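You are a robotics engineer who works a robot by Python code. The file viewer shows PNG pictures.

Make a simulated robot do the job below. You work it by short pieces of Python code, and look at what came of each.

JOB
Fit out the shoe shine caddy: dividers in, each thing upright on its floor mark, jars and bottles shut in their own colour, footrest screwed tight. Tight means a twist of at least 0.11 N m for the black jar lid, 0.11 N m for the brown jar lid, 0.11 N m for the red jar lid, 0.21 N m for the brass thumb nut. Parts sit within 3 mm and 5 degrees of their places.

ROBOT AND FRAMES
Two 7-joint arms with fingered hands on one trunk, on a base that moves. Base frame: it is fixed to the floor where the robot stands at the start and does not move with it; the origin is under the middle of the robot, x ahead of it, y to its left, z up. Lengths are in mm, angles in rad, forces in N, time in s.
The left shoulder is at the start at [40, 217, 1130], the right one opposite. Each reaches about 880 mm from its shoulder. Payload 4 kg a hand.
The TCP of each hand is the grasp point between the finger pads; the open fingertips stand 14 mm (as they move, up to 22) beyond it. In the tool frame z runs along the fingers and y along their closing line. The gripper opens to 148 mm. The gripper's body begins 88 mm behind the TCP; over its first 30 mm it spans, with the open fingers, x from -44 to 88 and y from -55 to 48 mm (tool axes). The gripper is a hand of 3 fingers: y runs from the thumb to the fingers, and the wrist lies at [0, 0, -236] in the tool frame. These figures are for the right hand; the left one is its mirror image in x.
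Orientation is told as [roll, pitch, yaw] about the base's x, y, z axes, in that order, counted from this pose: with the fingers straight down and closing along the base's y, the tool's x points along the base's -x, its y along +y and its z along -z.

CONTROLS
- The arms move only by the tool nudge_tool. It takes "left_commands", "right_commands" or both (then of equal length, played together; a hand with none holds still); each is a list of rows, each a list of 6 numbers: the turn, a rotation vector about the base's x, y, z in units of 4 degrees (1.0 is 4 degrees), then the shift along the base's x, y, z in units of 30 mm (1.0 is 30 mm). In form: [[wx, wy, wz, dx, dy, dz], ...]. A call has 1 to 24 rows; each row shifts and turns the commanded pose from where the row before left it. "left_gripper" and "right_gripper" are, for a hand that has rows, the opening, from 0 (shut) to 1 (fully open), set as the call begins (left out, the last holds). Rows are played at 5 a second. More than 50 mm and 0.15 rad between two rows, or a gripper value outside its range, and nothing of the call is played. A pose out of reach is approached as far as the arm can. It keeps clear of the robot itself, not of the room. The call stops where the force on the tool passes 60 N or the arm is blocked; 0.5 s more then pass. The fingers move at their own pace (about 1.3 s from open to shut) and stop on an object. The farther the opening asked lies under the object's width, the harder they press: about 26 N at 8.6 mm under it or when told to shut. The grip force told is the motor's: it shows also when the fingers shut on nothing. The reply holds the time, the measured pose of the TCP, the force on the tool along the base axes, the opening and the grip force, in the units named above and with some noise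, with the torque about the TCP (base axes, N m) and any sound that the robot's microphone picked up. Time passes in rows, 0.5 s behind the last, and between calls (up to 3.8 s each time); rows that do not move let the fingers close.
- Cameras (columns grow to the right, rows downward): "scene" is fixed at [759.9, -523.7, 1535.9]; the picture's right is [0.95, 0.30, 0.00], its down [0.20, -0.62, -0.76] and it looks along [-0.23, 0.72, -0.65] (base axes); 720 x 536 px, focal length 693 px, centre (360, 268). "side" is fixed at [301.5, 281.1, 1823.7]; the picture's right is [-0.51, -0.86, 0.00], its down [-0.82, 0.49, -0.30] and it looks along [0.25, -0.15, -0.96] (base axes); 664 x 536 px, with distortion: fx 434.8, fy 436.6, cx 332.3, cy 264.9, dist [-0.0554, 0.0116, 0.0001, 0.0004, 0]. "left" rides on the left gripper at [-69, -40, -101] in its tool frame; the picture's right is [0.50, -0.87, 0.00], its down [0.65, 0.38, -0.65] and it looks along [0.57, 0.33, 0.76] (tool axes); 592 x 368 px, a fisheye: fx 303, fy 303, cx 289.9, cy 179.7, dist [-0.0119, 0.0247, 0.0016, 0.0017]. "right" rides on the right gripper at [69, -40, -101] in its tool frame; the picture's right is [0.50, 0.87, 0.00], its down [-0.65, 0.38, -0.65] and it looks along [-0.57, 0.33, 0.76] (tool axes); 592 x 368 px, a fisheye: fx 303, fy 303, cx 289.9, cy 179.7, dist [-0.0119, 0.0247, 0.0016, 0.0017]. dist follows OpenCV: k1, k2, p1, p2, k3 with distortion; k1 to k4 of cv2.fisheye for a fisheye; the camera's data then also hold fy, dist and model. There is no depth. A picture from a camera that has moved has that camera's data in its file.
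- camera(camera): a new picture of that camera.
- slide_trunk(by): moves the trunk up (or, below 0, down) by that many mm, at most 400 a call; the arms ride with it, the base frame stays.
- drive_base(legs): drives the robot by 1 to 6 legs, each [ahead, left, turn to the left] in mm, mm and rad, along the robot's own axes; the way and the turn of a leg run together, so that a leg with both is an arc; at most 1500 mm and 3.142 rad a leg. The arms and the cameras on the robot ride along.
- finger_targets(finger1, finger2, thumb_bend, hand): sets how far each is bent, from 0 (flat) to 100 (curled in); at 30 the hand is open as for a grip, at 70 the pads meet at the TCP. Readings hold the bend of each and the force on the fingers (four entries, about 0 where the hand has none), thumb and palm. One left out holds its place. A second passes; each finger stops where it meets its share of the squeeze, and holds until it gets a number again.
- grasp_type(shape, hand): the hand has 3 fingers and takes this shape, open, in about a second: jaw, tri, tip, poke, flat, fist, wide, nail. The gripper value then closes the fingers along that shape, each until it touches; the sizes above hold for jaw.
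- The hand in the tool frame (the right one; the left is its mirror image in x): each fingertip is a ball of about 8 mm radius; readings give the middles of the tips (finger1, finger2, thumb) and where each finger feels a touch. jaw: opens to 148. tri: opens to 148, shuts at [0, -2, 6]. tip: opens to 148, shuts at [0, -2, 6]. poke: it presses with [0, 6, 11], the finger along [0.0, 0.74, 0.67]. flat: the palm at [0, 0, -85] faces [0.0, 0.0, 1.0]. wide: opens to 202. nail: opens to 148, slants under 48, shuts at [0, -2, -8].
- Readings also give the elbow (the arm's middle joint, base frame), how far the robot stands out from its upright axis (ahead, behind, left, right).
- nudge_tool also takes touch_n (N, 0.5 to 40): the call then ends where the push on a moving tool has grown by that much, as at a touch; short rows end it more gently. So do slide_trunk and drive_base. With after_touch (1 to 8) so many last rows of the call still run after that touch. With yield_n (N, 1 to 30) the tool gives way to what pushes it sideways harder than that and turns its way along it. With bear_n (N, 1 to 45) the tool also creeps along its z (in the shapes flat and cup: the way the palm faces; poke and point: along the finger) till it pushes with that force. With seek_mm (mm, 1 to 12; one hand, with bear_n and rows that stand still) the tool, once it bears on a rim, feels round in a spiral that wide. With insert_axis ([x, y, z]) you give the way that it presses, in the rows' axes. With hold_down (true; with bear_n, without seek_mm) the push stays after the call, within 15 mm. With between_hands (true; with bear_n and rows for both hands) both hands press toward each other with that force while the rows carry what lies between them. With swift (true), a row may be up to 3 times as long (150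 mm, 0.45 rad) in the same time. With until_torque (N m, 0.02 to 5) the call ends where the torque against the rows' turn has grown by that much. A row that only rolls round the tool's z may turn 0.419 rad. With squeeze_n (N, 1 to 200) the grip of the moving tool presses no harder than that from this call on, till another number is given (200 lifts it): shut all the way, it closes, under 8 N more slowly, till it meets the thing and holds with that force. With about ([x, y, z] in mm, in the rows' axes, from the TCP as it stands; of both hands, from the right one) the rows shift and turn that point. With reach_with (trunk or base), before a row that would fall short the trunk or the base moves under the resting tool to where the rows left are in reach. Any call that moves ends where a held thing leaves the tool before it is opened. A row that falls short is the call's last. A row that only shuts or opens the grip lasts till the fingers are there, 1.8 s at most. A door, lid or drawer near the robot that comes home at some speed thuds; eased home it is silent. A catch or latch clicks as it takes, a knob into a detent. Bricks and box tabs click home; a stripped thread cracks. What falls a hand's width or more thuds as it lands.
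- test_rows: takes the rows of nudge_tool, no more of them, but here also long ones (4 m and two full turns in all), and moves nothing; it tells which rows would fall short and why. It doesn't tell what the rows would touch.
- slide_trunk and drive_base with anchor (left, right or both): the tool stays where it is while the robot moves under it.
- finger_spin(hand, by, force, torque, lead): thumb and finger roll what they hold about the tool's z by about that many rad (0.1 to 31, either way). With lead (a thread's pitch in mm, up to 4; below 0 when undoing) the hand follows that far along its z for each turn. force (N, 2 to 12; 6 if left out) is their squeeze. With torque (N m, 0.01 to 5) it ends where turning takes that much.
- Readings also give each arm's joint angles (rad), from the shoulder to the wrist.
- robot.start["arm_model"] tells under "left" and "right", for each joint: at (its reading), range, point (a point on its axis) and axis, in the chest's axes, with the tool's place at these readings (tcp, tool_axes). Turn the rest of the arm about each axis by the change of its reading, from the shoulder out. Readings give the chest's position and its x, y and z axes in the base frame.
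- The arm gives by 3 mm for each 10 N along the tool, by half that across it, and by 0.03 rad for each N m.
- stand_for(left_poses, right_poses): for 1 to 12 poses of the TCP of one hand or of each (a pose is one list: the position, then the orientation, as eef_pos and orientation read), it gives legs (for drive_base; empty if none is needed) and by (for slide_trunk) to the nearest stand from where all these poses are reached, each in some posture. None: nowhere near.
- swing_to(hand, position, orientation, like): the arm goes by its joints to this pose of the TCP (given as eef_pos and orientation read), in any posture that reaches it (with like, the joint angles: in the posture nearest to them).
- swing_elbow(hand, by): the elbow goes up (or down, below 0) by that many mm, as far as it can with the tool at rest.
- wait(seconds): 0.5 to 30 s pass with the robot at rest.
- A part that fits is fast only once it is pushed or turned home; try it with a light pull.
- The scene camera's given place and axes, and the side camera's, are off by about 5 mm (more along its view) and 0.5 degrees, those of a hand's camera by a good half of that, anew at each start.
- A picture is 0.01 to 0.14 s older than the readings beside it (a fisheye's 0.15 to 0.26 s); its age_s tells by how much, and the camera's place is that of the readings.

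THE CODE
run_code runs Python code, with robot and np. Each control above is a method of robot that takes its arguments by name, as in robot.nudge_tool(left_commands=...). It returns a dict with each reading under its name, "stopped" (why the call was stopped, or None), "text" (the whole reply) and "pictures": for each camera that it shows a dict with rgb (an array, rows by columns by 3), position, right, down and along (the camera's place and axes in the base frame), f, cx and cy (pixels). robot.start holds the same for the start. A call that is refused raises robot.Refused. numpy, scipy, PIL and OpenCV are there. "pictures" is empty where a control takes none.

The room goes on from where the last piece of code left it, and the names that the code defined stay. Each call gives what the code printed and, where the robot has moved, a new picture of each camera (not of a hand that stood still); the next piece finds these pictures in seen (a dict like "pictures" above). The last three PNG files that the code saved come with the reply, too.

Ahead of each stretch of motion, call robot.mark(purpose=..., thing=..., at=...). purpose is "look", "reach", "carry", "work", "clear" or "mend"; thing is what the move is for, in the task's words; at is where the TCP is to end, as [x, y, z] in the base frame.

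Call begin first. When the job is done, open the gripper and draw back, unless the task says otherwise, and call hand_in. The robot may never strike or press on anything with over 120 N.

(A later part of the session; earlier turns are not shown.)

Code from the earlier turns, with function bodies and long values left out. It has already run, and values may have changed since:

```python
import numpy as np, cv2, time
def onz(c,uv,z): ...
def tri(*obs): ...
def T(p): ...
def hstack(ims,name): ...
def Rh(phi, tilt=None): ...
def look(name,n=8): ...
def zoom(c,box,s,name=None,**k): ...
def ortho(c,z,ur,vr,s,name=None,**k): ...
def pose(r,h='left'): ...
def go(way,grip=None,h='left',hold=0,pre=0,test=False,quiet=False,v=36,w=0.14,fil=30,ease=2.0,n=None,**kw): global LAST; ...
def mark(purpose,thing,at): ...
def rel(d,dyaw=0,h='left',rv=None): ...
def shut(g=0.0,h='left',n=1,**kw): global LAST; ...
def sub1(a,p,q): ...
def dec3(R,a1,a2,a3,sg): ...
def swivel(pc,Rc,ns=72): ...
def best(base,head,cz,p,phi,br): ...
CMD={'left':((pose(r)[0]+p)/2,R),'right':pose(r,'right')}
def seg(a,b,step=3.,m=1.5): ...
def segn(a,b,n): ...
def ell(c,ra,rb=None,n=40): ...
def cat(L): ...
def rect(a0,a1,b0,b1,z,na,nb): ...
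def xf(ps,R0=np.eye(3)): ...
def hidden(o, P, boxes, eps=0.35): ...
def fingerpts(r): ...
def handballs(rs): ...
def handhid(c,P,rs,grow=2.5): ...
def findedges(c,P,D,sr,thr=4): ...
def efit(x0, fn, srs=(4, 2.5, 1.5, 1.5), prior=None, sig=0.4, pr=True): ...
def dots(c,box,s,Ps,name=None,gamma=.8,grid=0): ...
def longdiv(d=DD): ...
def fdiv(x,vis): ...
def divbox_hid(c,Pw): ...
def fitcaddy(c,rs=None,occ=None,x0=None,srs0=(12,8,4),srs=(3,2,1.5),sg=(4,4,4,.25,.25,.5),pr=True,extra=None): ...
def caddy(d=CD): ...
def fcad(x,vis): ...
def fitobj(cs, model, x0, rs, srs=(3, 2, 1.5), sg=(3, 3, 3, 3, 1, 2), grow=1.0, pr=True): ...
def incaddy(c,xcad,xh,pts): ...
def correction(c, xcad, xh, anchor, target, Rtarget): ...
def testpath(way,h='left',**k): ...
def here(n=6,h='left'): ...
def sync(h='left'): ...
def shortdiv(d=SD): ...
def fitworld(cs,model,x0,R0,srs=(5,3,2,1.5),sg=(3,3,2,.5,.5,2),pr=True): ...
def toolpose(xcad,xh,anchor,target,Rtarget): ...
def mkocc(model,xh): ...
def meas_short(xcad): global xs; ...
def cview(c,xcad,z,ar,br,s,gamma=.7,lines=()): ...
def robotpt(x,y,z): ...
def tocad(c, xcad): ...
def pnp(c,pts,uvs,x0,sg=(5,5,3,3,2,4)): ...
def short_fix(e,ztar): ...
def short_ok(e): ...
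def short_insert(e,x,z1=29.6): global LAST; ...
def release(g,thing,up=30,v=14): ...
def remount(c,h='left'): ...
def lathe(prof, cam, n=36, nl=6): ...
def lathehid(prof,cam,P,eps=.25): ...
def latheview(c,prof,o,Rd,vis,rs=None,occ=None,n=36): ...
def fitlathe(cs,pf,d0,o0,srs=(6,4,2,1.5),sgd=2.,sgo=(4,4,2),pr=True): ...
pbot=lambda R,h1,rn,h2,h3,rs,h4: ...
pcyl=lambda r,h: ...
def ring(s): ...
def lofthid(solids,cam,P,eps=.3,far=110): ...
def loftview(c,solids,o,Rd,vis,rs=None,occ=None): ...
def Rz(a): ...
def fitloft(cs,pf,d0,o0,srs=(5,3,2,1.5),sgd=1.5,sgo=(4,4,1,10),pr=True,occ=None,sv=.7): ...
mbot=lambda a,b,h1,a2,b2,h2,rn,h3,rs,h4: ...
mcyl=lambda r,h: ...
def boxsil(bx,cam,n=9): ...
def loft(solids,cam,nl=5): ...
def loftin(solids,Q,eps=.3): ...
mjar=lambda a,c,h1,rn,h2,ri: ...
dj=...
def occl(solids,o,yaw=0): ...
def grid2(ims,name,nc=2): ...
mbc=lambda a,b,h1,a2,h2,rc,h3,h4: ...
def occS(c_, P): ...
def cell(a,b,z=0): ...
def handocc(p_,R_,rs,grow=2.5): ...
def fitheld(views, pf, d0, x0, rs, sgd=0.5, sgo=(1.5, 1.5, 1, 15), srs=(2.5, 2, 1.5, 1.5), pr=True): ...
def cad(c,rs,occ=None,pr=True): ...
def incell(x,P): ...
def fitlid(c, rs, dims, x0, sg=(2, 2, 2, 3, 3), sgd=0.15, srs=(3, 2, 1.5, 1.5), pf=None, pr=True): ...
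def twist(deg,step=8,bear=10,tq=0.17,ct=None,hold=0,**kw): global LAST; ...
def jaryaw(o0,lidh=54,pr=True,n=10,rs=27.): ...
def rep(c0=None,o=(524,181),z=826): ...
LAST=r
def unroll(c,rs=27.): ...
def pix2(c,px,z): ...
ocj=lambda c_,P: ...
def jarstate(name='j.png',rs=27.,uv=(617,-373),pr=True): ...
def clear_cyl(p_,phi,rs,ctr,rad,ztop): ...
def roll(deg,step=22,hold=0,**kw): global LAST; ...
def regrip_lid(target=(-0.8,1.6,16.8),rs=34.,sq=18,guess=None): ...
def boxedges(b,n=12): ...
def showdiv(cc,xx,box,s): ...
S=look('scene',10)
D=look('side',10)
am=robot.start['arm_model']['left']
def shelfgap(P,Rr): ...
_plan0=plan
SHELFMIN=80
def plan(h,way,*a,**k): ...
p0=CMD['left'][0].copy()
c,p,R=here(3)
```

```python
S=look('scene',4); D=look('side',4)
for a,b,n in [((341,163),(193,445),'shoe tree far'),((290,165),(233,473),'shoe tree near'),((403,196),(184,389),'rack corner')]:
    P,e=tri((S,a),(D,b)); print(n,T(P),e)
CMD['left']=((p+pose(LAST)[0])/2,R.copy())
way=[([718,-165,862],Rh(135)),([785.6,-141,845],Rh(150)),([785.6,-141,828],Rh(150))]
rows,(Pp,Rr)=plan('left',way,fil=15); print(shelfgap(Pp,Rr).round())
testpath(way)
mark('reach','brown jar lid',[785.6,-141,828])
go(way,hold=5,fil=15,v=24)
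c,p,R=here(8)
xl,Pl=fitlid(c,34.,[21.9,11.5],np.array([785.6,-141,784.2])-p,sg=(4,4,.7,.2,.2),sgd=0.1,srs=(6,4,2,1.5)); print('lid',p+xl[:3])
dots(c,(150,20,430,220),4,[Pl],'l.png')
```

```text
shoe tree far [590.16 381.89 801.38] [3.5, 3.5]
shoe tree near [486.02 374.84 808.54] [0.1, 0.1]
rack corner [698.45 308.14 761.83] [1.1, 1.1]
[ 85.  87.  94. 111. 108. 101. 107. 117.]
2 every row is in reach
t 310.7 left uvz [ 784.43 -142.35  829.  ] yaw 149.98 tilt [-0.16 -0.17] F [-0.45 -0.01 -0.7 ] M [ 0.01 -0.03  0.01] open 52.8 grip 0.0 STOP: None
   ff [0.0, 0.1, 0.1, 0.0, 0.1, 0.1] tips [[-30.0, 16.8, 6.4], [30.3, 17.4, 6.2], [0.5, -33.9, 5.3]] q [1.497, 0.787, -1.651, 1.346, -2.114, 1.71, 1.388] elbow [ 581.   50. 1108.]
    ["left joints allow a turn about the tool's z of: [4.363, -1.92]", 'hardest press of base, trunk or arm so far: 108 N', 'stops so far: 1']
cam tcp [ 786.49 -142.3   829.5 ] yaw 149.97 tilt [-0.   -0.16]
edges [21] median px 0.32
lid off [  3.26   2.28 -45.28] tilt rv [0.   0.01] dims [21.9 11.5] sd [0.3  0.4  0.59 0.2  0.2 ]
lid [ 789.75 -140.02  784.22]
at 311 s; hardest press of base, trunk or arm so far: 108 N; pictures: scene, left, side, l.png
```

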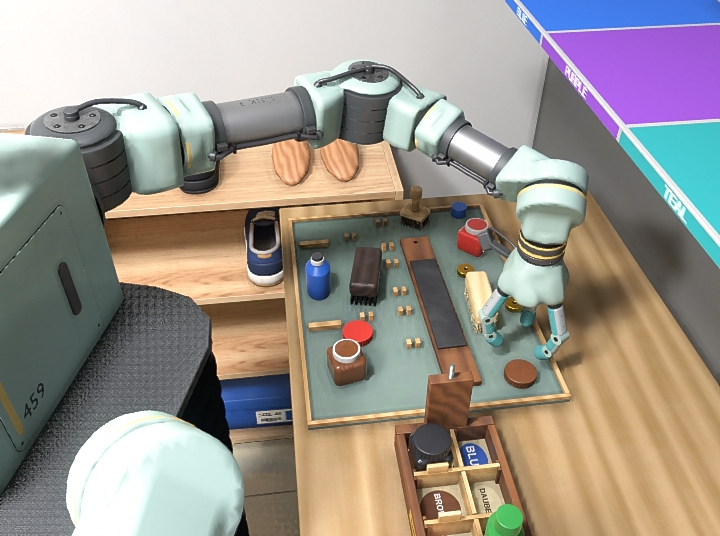

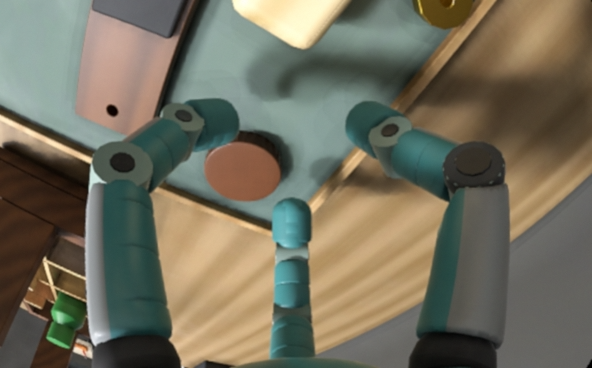

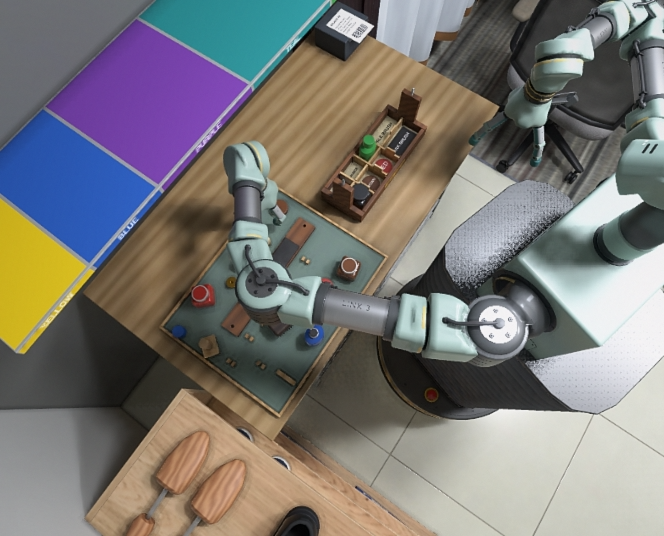

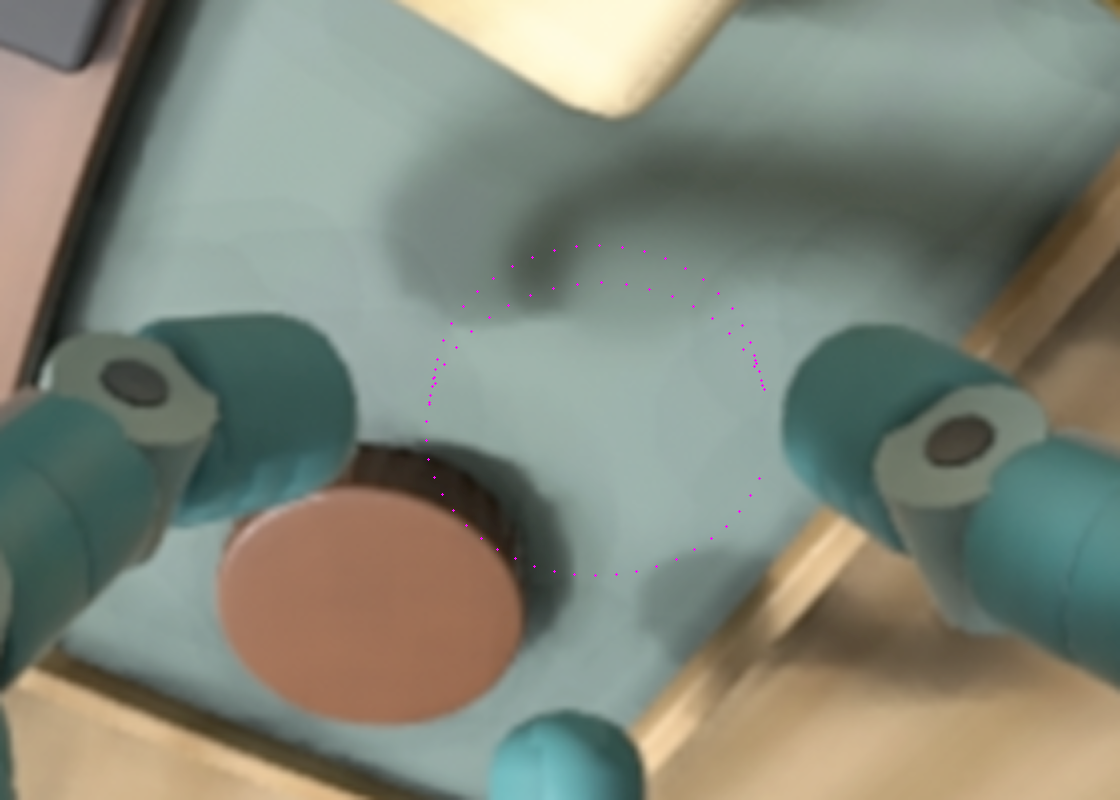

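```python
c,p,R=here(8)
g=T(onz(c,(243,171),795.7)); print(g)
xl,Pl=fitlid(c,34.,[21.9,11.5],np.r_[g[:2],784.2]-p,sg=(4,4,.7,.2,.2),sgd=0.1,srs=(6,4,2,1.5)); ol=p+xl[:3]; print('lid',ol)
dots(c,(150,20,430,220),3,[Pl],'l.png')
S=look('scene',6); D=look('side',6)
hstack([ortho(S,795,(460,850),(-250,250),1.8,grid=50),ortho(D,795,(460,850),(-250,250),1.8,grid=50)],'o.png')
```

```text
cam tcp [ 786.49 -142.3   829.5 ] yaw 149.97 tilt [-0.   -0.16]
[ 776.31 -179.22  795.7 ]
edges [52] median px 0.15
lid off [-10.24 -38.85 -44.89] tilt rv [-0.  -0.1] dims [21.92 11.54] sd [0.14 0.4  0.49 0.18 0.19]
lid [ 776.26 -181.16  784.61]
at 311 s; hardest press of base, trunk or arm so far: 108 N; pictures: l.png, o.png
```

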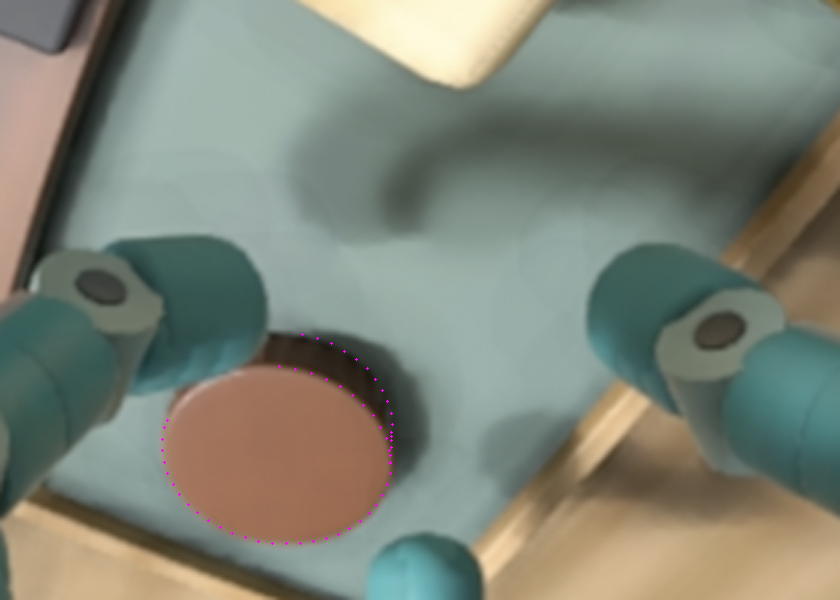

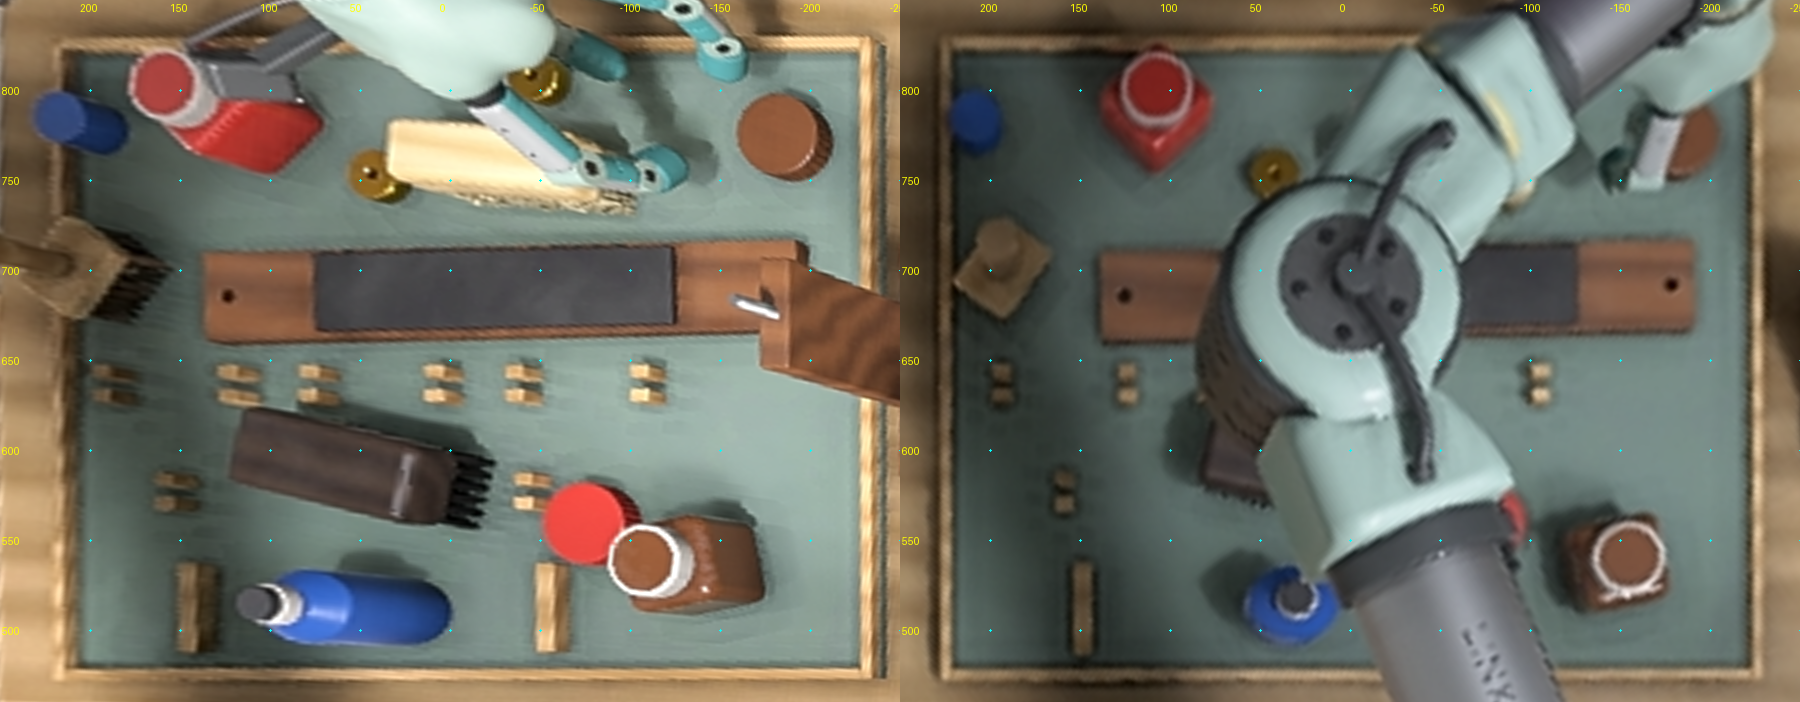

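```python
CMD['left']=((p+pose(LAST)[0])/2,R.copy()); p0=CMD['left'][0].copy()
dv=ol-p-Rh(150)@np.array([-0.6,0.8,0]); tg=p0+dv; print(tg)
mark('reach','brown jar lid',[tg[0],tg[1],801])
go([(np.r_[tg[:2],822],Rh(150)),(np.r_[tg[:2],805],Rh(150))],v=14,ease=1,fil=6,hold=3,quiet=True)
c,p,R=here(8)
xl,Pl=fitlid(c,34.,[21.9,11.5],R@np.array([-0.6,0.8,20.8]),sg=(3,3,1,.2,.2),sgd=0.05,srs=(5,3,2,1.5)); lt=R.T@xl[:3]; print('tool',lt)
dots(c,(220,45,360,215),4,[Pl],'g.png',gamma=.6)
dv=R@(lt-np.array([-0.6,0.8,16.0])); print(dv); assert np.linalg.norm(dv[:2])<4
go([rel(dv)],v=2.5,ease=0,touch_n=2.5,quiet=True)
r=shut(0.0,n=4,squeeze_n=20)
c,p,R=here(8)
xl,Pl=fitlid(c,27.,[21.9,11.5],R@np.array([-0.6,0.8,16]),sg=(2,2,1,.5,.5),sgd=0.05); lidt=R.T@xl[:3]; print('tool',lidt)
dots(c,(220,45,360,215),4,[Pl],'l.png',gamma=.6)
```

```text
[ 776.15 -180.79  784.36]
cam tcp [ 776.93 -182.65  806.92] yaw 149.93 tilt [-0.04 -0.12]
edges [66] median px 0.15
lid off [ -2.05   0.01 -21.42] tilt rv [ 0.07 -0.15] dims [21.89 11.51] sd [0.12 0.2  0.31 0.17 0.17]
tool [-1.78  0.97 21.42]
[-1.12  0.43 -5.42]
t 315.1 left uvz [ 776.33 -179.84  801.  ] yaw 149.98 tilt [-0.16 -0.17] F [-0.53 -0.19  1.5 ] M [-0.05 -0.01 -0.01] open 40.0 grip 20.2 STOP: None
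   ff [19.7, 18.2, 0.0, 0.0, 17.5, 0.0] tips [[-23.9, 14.6, 5.1], [24.1, 13.2, 5.0], [0.6, -25.2, 4.5]] q [1.436, 0.717, -1.637, 1.347, -2.14, 1.669, 1.484] elbow [ 588.   25. 1088.]
    ["left joints allow a turn about the tool's z of: [4.538, -1.92]", 'hardest press of base, trunk or arm so far: 108 N', 'stops so far: 1', 'left_touch: [[-20.1, 11.3, 6.3], [19.8, 10.5, 5.3], [0.3, -21.3, 5.1]]']
cam tcp [ 776.84 -179.81  799.96] yaw 150.01 tilt [-0.13 -0.12]
edges [44] median px 0.10
lid off [ -1.76   0.18 -15.17] tilt rv [ 0.26 -0.58] dims [21.91 11.51] sd [0.14 0.24 0.32 0.31 0.31]
tool [-1.6   0.68 15.18]
at 315 s; hardest press of base, trunk or arm so far: 108 N; pictures: scene, left, side, g.png, l.png
```

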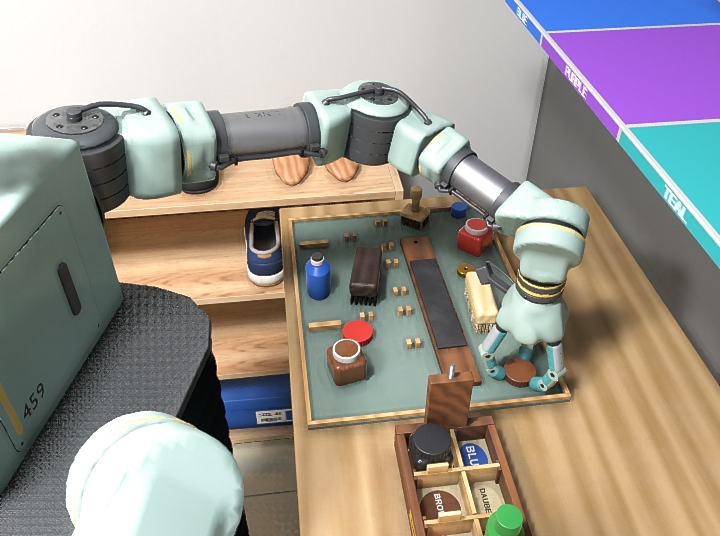

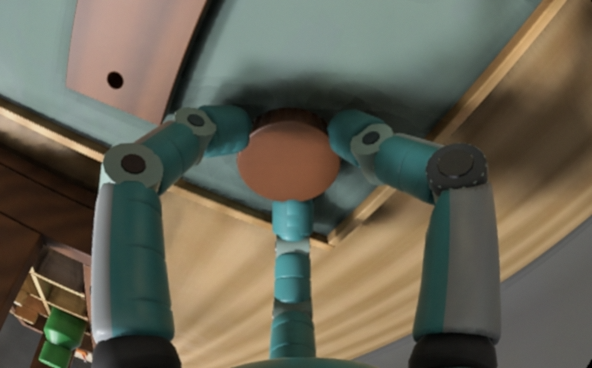

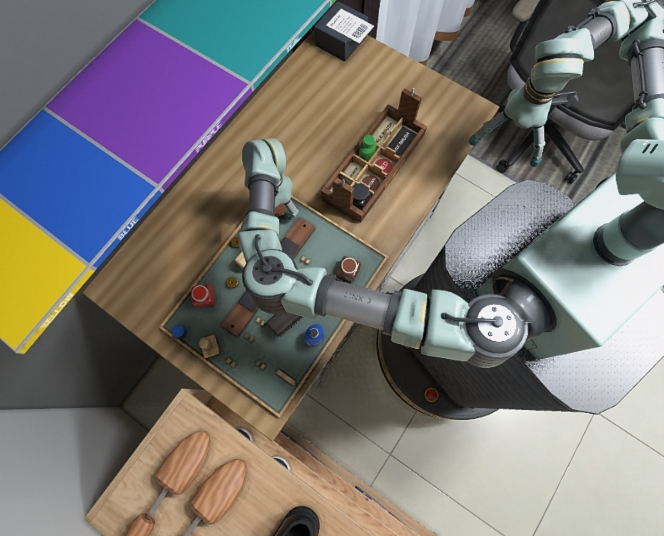

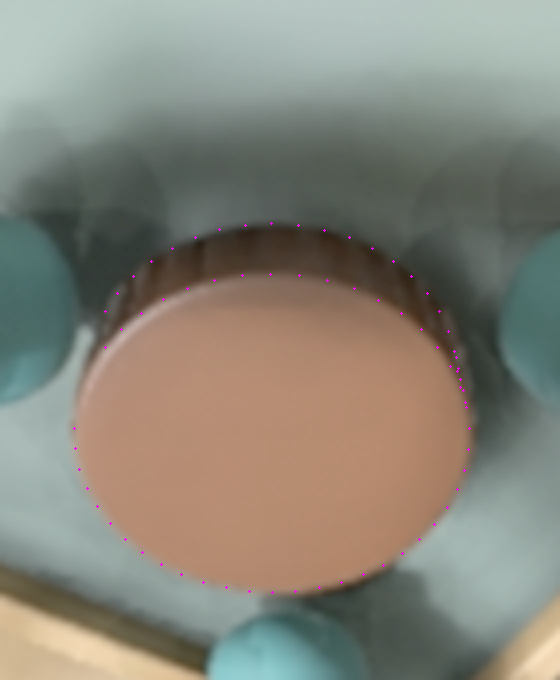

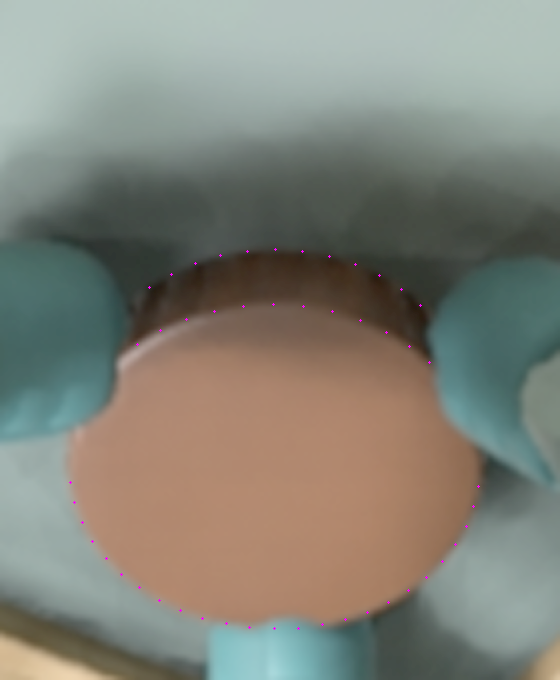

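```python
CMD['left']=((p+pose(LAST)[0])/2,R.copy()); p0=CMD['left'][0].copy()
Rn=Rh(226); off=Rn@lidt; tg=np.array([534.7-off[0],-142.5-off[1],859])
way=[(p0+[-2,1,40],Rh(152)),([690,-155,872],Rh(180)),([tg[0]+8,tg[1],885],Rh(222)),(tg,Rn)]
testpath(way); testpath(way+[(tg-[0,0,15],Rn)]+[(tg-[0,0,15],Rh(226-k*85)) for k in range(1,5)])
mark('carry','brown jar lid',tg)
go(way,hold=7,fil=18,v=28)
c,p,R=here(10)
xl,Pl=fitlid(c,27.,[21.9,11.5],R@lidt,sg=(2,2,1.5,1,1),sgd=0.05); ol=p+xl[:3]; print('tool',R.T@xl[:3])
oj,d2,Pj=fitloft([(c,27.0)],mjar,dj,[534.7,-142.5,784.2,11.6],sgd=0.15,sgo=(4,4,0.7,5),sv=0.01,srs=(4,3,2,1.5,1.5),occ=occl(mcyl(22.6,12),ol-[0,0,.5]))
print('jar-lid',oj[:3]-ol)
dots(c,(220,45,360,215),6,[Pl]+Pj,'l.png',gamma=.6)
```

```text
4 every row is in reach
17 every row is in reach
t 319.3 left uvz [ 536.22 -142.02  860.1 ] yaw -133.86 tilt [-0.29  0.12] F [-0.22 -0.01  0.6 ] M [ 0.    0.   -0.02] open 40.1 grip 19.8 STOP: None
   ff [19.4, 18.9, 0.0, 0.1, 16.4, 0.0] tips [[-23.9, 14.6, 5.1], [23.4, 13.4, 5.1], [0.6, -25.2, 4.5]] q [0.935, 0.976, -0.902, 2.419, -2.656, 2.445, 3.035] elbow [ 514.  125. 1010.]
    ["left joints allow a turn about the tool's z of: [6.283, -0.175]", 'hardest press of base, trunk or arm so far: 108 N', 'stops so far: 1', 'left_touch: [[-19.4, 11.8, 4.9], [20.5, 12.1, 5.0], [0.3, -20.0, 5.1]]']
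cam tcp [ 537.07 -141.94  858.43] yaw -134.01 tilt [-0.37  0.08]
edges [45] median px 0.11
lid off [ -0.88  -1.86 -14.68] tilt rv [0.86 0.15] dims [21.91 11.5 ] sd [0.29 0.1  0.35 0.38 0.32]
tool [-1.89  0.74 14.68]
edges [53] median px 0.26
at [ 533.99 -144.96  784.65   11.01] dims [23.29  7.33 42.16 18.53 51.36 15.84] sd [0.27 0.14 0.57 0.55 0.1  0.15 0.15 0.1  0.14 0.15]
jar-lid [ -2.2   -1.17 -59.1 ]
at 319 s; hardest press of base, trunk or arm so far: 108 N; pictures: scene, left, side, l.png
```

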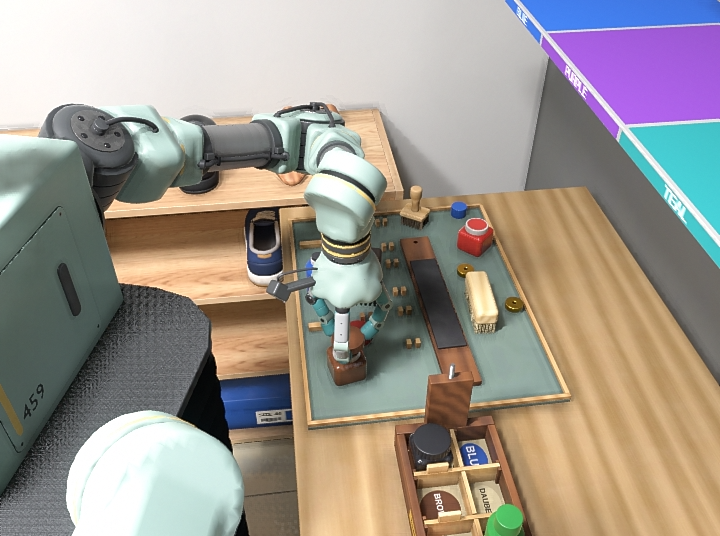

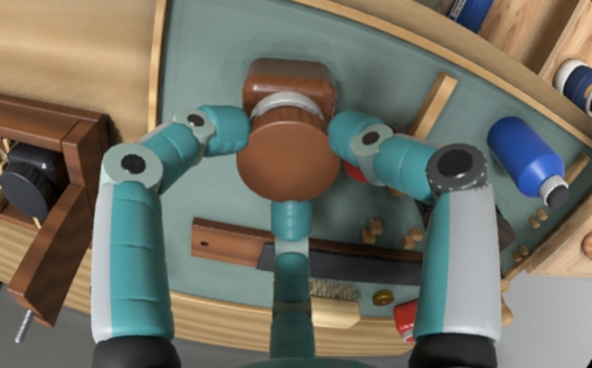

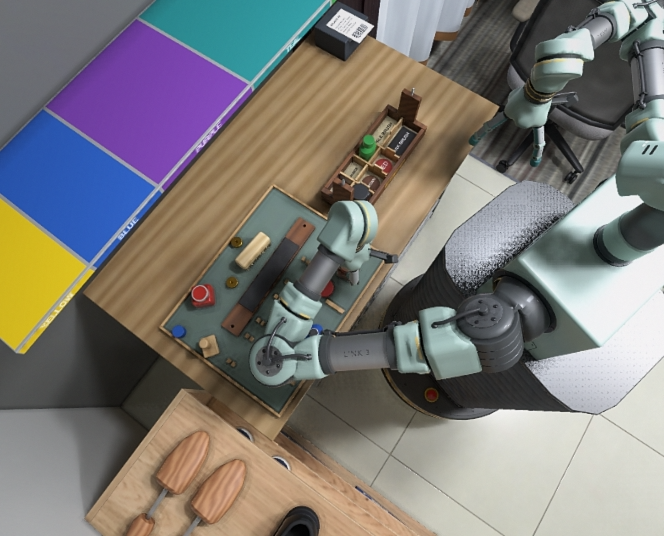

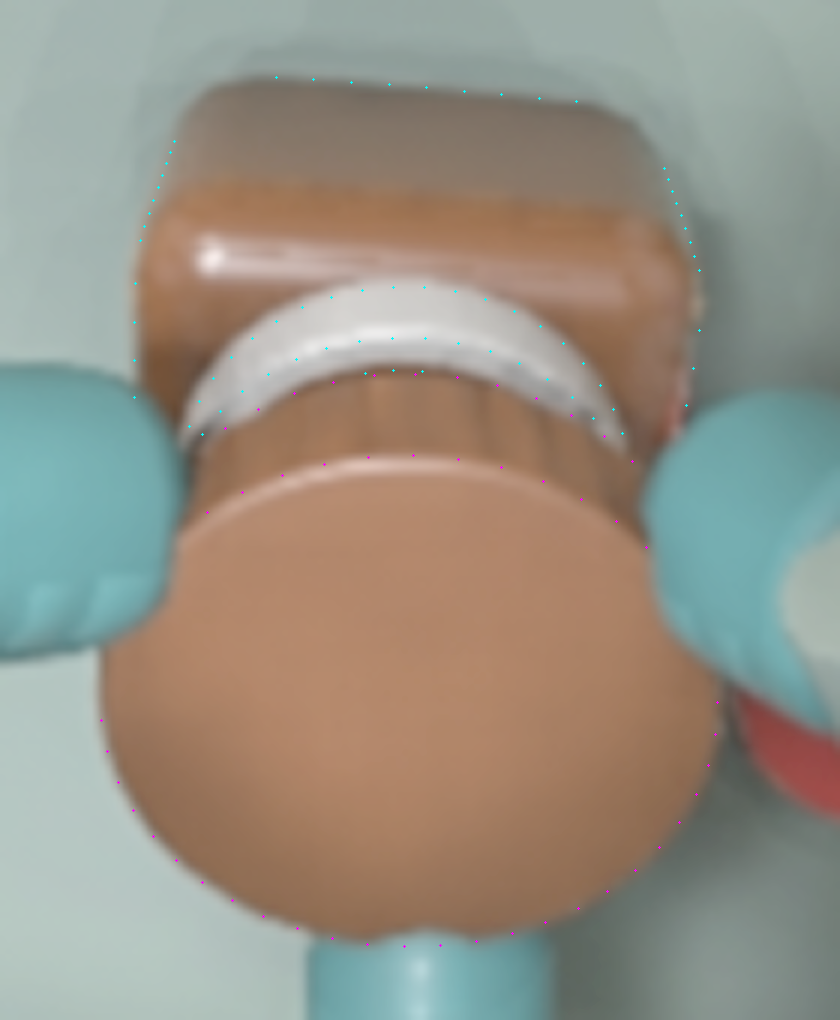

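```python
lidt=np.array([-1.2,1.1,15.0])
mark('work','brown jar lid',[534.5,-143.2,845])
go([rel((-2.5,-1.25,-4)),rel((-2.5,-1.25,-20))],v=2.5,ease=0,fil=1.5,touch_n=2.5)
c,p,R=here(10)
xl,Pl=fitlid(c,27.,[21.9,11.5],R@lidt,sg=(2,2,1.5,1,1),sgd=0.05); ol=p+xl[:3]; print('tool',R.T@xl[:3],'lid',ol)
oj,d2,Pj=fitloft([(c,27.0)],mjar,dj,[534,-145,784.2,11],sgd=0.1,sgo=(4,4,0.7,5),sv=0.01,srs=(3,2,1.5,1.5),occ=occl(mcyl(22.6,12),ol-[0,0,.5]))
dots(c,(220,45,360,215),5,[Pl]+Pj,'l.png',gamma=.6)
```

```text
t 321.5 left uvz [ 531.57 -143.71  844.4 ] yaw -133.86 tilt [-0.29  0.12] F [-0.34  1.15  0.6 ] M [ 0.   -0.01  0.02] open 40.1 grip 19.5 STOP: stopped in row 8 (left hand): the force on the tool changed by as much as was asked; the commanded pose now lies on the row's line, as far along as the tool got
   ff [20.0, 19.9, 0.1, 0.0, 17.5, 0.0] tips [[-23.9, 14.6, 5.1], [23.4, 13.4, 5.1], [0.6, -25.2, 4.5]] q [0.881, 0.967, -0.894, 2.424, -2.7, 2.44, 3.033] elbow [ 507.  125. 1002.]
    ["left joints allow a turn about the tool's z of: [6.283, 0.0]", 'hardest press of base, trunk or arm so far: 108 N', 'stops so far: 1', "stopped in row 8 (left hand): the force on the tool changed by as much as was asked; the commanded pose now lies on the row's line, as far along as the tool got", 'left_touch: [[-20.4, 11.5, 4.5], [20.7, 11.9, 4.4], [0.0, -20.7, 4.2]]']
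cam tcp [ 533.75 -142.28  845.56] yaw -134.01 tilt [-0.28  0.09]
edges [49] median px 0.10
lid off [ -0.95  -1.79 -13.86] tilt rv [0.06 0.24] dims [21.91 11.5 ] sd [0.29 0.1  0.35 0.36 0.32]
tool [-1.92  0.62 13.86] lid [ 532.79 -144.06  831.7 ]
edges [28] median px 0.09
at [ 533.54 -143.96  783.65   10.94] dims [23.1   7.4  42.3  18.86 51.11 15.84] sd [0.27 0.14 0.58 0.51 0.08 0.1  0.1  0.1  0.1  0.1 ]
at 321 s; hardest press of base, trunk or arm so far: 108 N; pictures: scene, left, side, l.png
```

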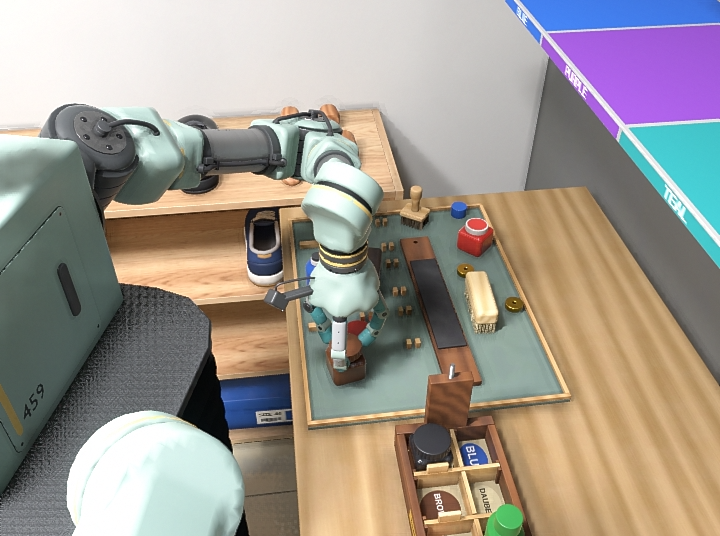

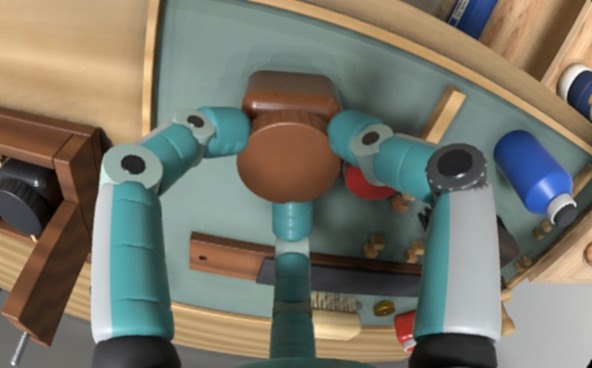

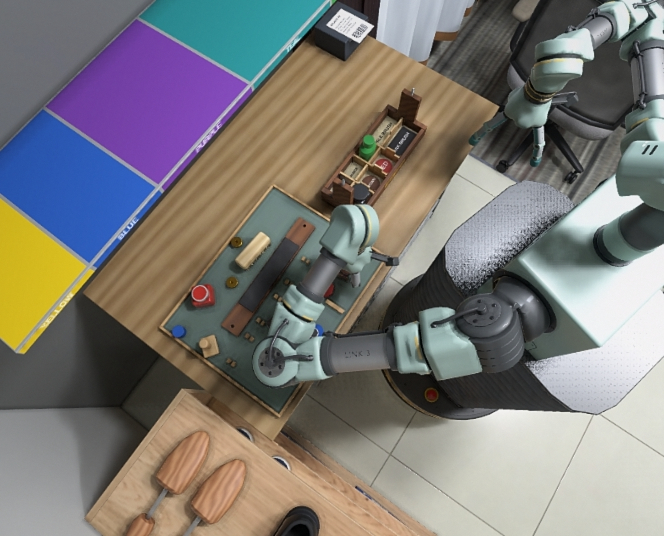

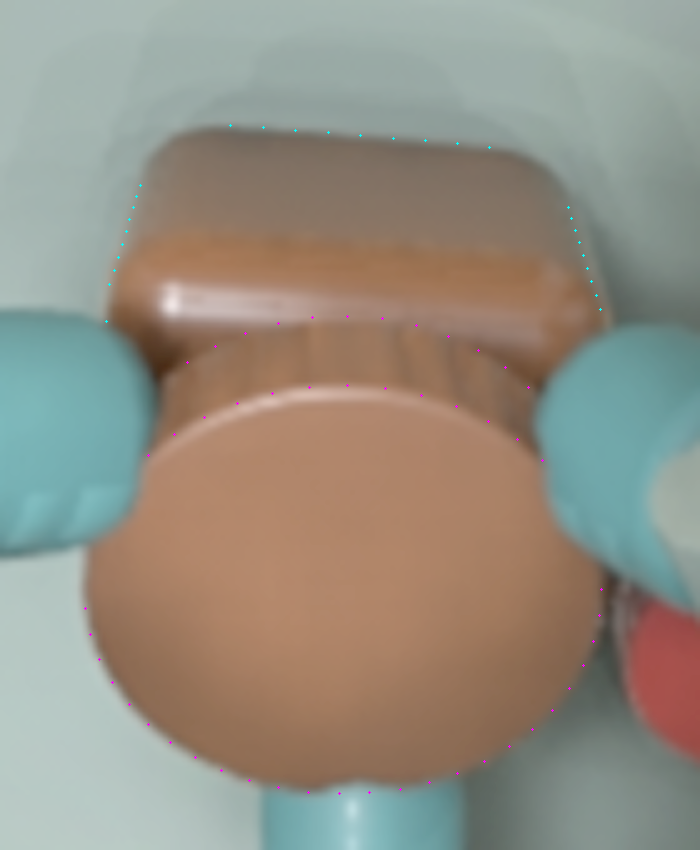

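```python
lidt=np.array([-1.3,1.0,14.2])
r=twist(190,step=8,bear=4.5,tq=0.12)
if not r['stopped']: r=twist(150,step=8,bear=4.5,tq=0.10,hold=3)
c,p,R=here(10); S=look('scene',6)
xl,Pl=fitlid(c,27.,[21.9,11.5],R@lidt,sg=(2,2,1.5,1,1),sgd=0.05); ol=p+xl[:3]; print('tool',R.T@xl[:3],'lid',ol)
hstack([ortho(c,784.2,(490,580),(-190,-100),8,gamma=.7),zoom(S,(310,320,390,400),9,gamma=.7,grid=0)],'j.png')
```

```text
t 326.8 left uvz [ 529.91 -145.15  842.5 ] yaw 36.02 tilt [0.11 0.15] F [ 0.57 -1.37  3.1 ] M [0.04 0.   0.05] open 40.0 grip 20.0 STOP: None
   ff [19.2, 20.7, 0.0, 0.0, 17.0, 0.1] tips [[-23.9, 14.6, 5.1], [22.8, 14.0, 5.1], [0.6, -25.2, 4.5]] q [1.367, 1.056, -1.525, 2.429, -2.351, 1.897, 0.12] elbow [ 525.  136. 1091.]
    ["left joints allow a turn about the tool's z of: [3.491, -3.316]", 'hardest press of base, trunk or arm so far: 108 N', 'stops so far: 1', 'left_touch: [[-19.7, 13.7, 4.5], [20.4, 11.9, 4.4], [-0.6, -19.8, 3.8]]']
t 331.4 left uvz [ 531.17 -144.08  841.2 ] yaw -114.15 tilt [-0.09 -0.21] F [1.95 0.86 5.7 ] M [-0.07 -0.11  0.02] open 40.0 grip 19.7 STOP: None
   ff [23.4, 22.1, 0.0, 0.0, 16.3, 0.1] tips [[-23.8, 15.1, 5.7], [23.8, 13.8, 4.7], [0.2, -23.2, 5.8]] q [1.682, 1.045, -1.923, 2.426, -2.215, 1.621, -2.356] elbow [ 532.  132. 1144.]
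    ["left joints allow a turn about the tool's z of: [0.698, -5.934]", 'hardest press of base, trunk or arm so far: 108 N', 'stops so far: 1', 'left_touch: [[-19.9, 13.6, 7.0], [20.5, 13.3, 6.2], [-0.6, -20.0, 4.0]]']
cam tcp [ 531.63 -140.41  841.18] yaw -114.19 tilt [-0.13 -0.21]
edges [52] median px 0.13
lid off [  0.26  -1.99 -12.62] tilt rv [-0.15  0.07] dims [21.91 11.49] sd [0.29 0.18 0.38 0.36 0.34]
tool [-1.65  1.05 12.63] lid [ 531.88 -142.39  828.56]
at 331 s; hardest press of base, trunk or arm so far: 108 N; pictures: scene, left, side, j.png
```

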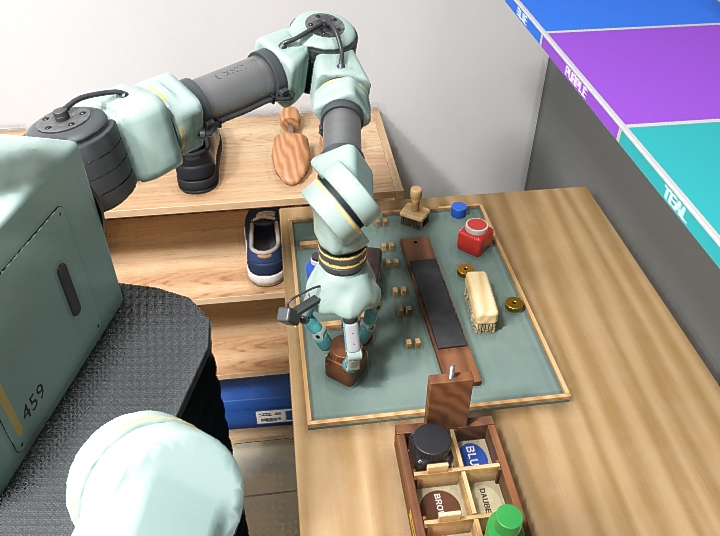

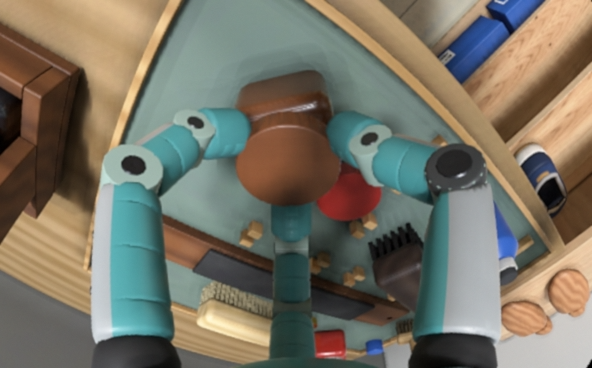

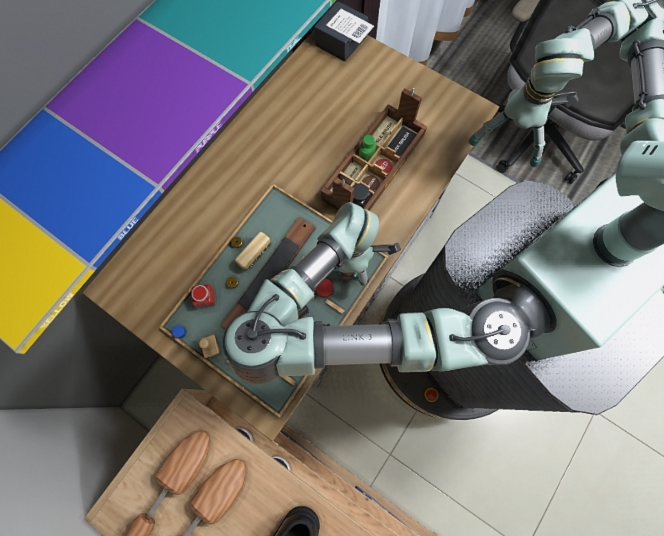

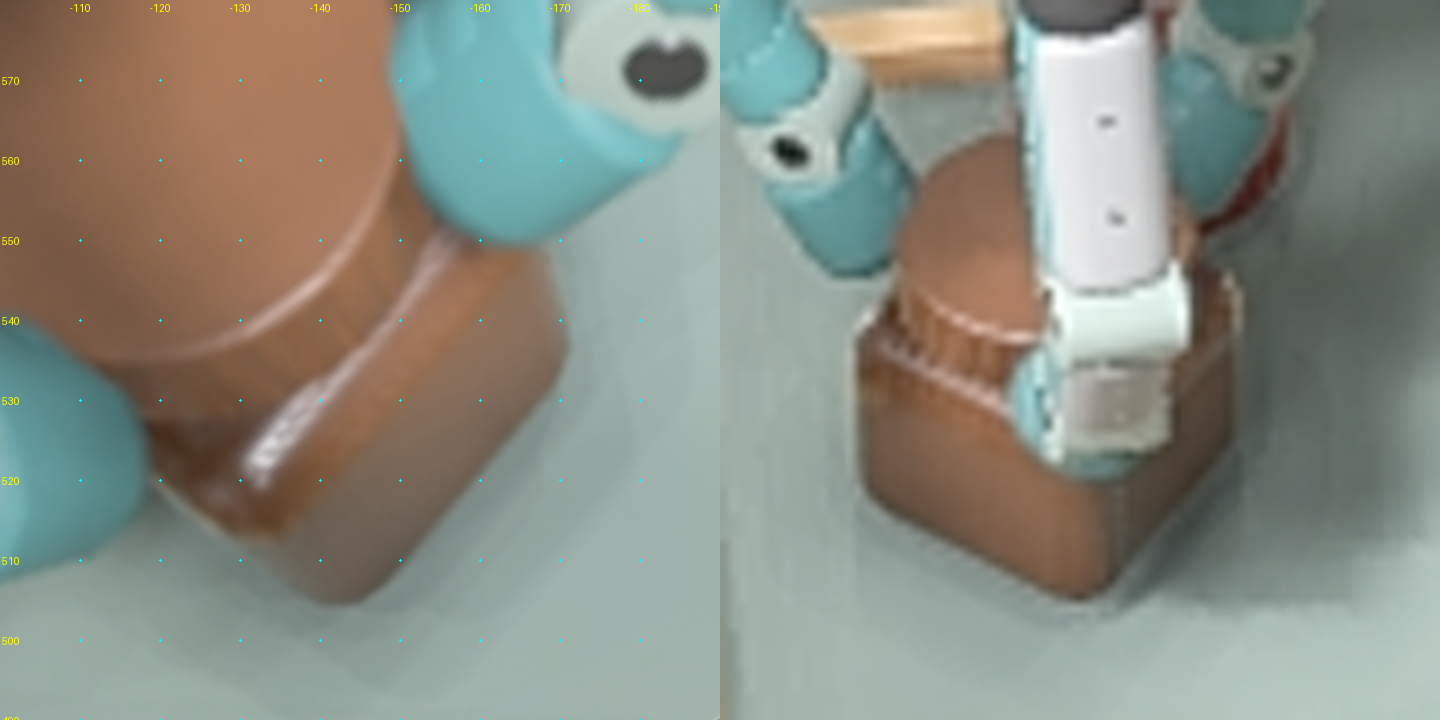

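```python
mark('reach','brown jar',[532,-143,845])
CMD['left']=((p+pose(LAST)[0])/2-[0,0,2.0],R.copy())
go([rel((0,0,2.5))],n=1,ease=0,grip=0.35,hold=1,quiet=True)
go([rel((0.3,-1.0,2.8))],n=1,ease=0,hold=3,quiet=True)
assert LAST['left_finger_force']<3
c,p,R=here(8)
xl,Pl=fitlid(c,33.,[21.9,11.5],R@np.array([-1,0.5,16]),sg=(3,3,1.5,.2,.2),sgd=0.05,srs=(5,3,2,1.5)); lt=R.T@xl[:3]; print('tool',lt)
dv=R@(lt-np.array([-1.3,0.7,16.0])); print(dv); assert np.linalg.norm(dv)<5
if abs(dv[2])>0.6 or np.linalg.norm(dv)>2: go([rel(dv)],n=1,ease=0,quiet=True)
r=shut(0.0,n=4,squeeze_n=20)
c,p,R=here(8)
xl,Pl=fitlid(c,27.,[21.9,11.5],R@np.array([-1.3,0.8,15.7]),sg=(2,2,1.5,.5,.5),sgd=0.05); lidt=R.T@xl[:3]; ol=p+xl[:3]; print('tool',lidt)
oj,d2,Pj=fitloft([(c,27.0)],mjar,dj,[ol[0],ol[1],784.2,48],sgd=0.1,sgo=(4,4,0.7,8),sv=0.01,srs=(4,3,2,1.5,1.5),occ=occl(mcyl(22.6,12),ol-[0,0,.5]))
dots(c,(220,45,360,215),5,[Pl]+Pj,'l.png',gamma=.6)
```

```text
cam tcp [ 531.96 -143.53  844.9 ] yaw -114.08 tilt [-0.33 -0.16]
edges [66] median px 0.17
lid off [  0.25  -1.34 -15.63] tilt rv [-0.09  0.14] dims [21.91 11.49] sd [0.2  0.15 0.31 0.18 0.18]
tool [-1.04  0.83 15.63]
[0.23 0.18 0.37]
t 335.0 left uvz [ 532.46 -143.69  845.1 ] yaw -113.98 tilt [-0.43 -0.12] F [ 0.54 -0.25 -1.  ] M [-0.02  0.05  0.  ] open 41.5 grip 20.1 STOP: None
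   ff [18.5, 16.9, 0.1, 0.1, 16.8, 0.0] tips [[-23.6, 14.4, 5.2], [25.7, 13.9, 5.4], [-0.4, -25.3, 4.5]] q [1.689, 1.042, -1.918, 2.426, -2.204, 1.628, -2.358] elbow [ 529.  134. 1144.]
    ["left joints allow a turn about the tool's z of: [0.698, -5.934]", 'hardest press of base, trunk or arm so far: 108 N', 'stops so far: 1', 'left_touch: [[-20.1, 11.3, 4.9], [19.7, 11.7, 5.1], [-0.5, -20.0, 5.1]]']
cam tcp [ 531.87 -143.38  844.48] yaw -114.08 tilt [-0.35 -0.15]
edges [46] median px 0.13
lid off [  0.02  -1.49 -15.31] tilt rv [-0.21  0.15] dims [21.91 11.49] sd [0.25 0.17 0.35 0.32 0.31]
tool [-1.28  0.69 15.31]
edges [18] median px 0.11
at [ 531.92 -144.52  784.51   48.98] dims [23.21  7.38 42.3  18.86 51.11 15.84] sd [0.28 0.19 0.63 0.48 0.09 0.1  0.1  0.1  0.1  0.1 ]
at 335 s; hardest press of base, trunk or arm so far: 108 N; pictures: scene, left, side, l.png
```

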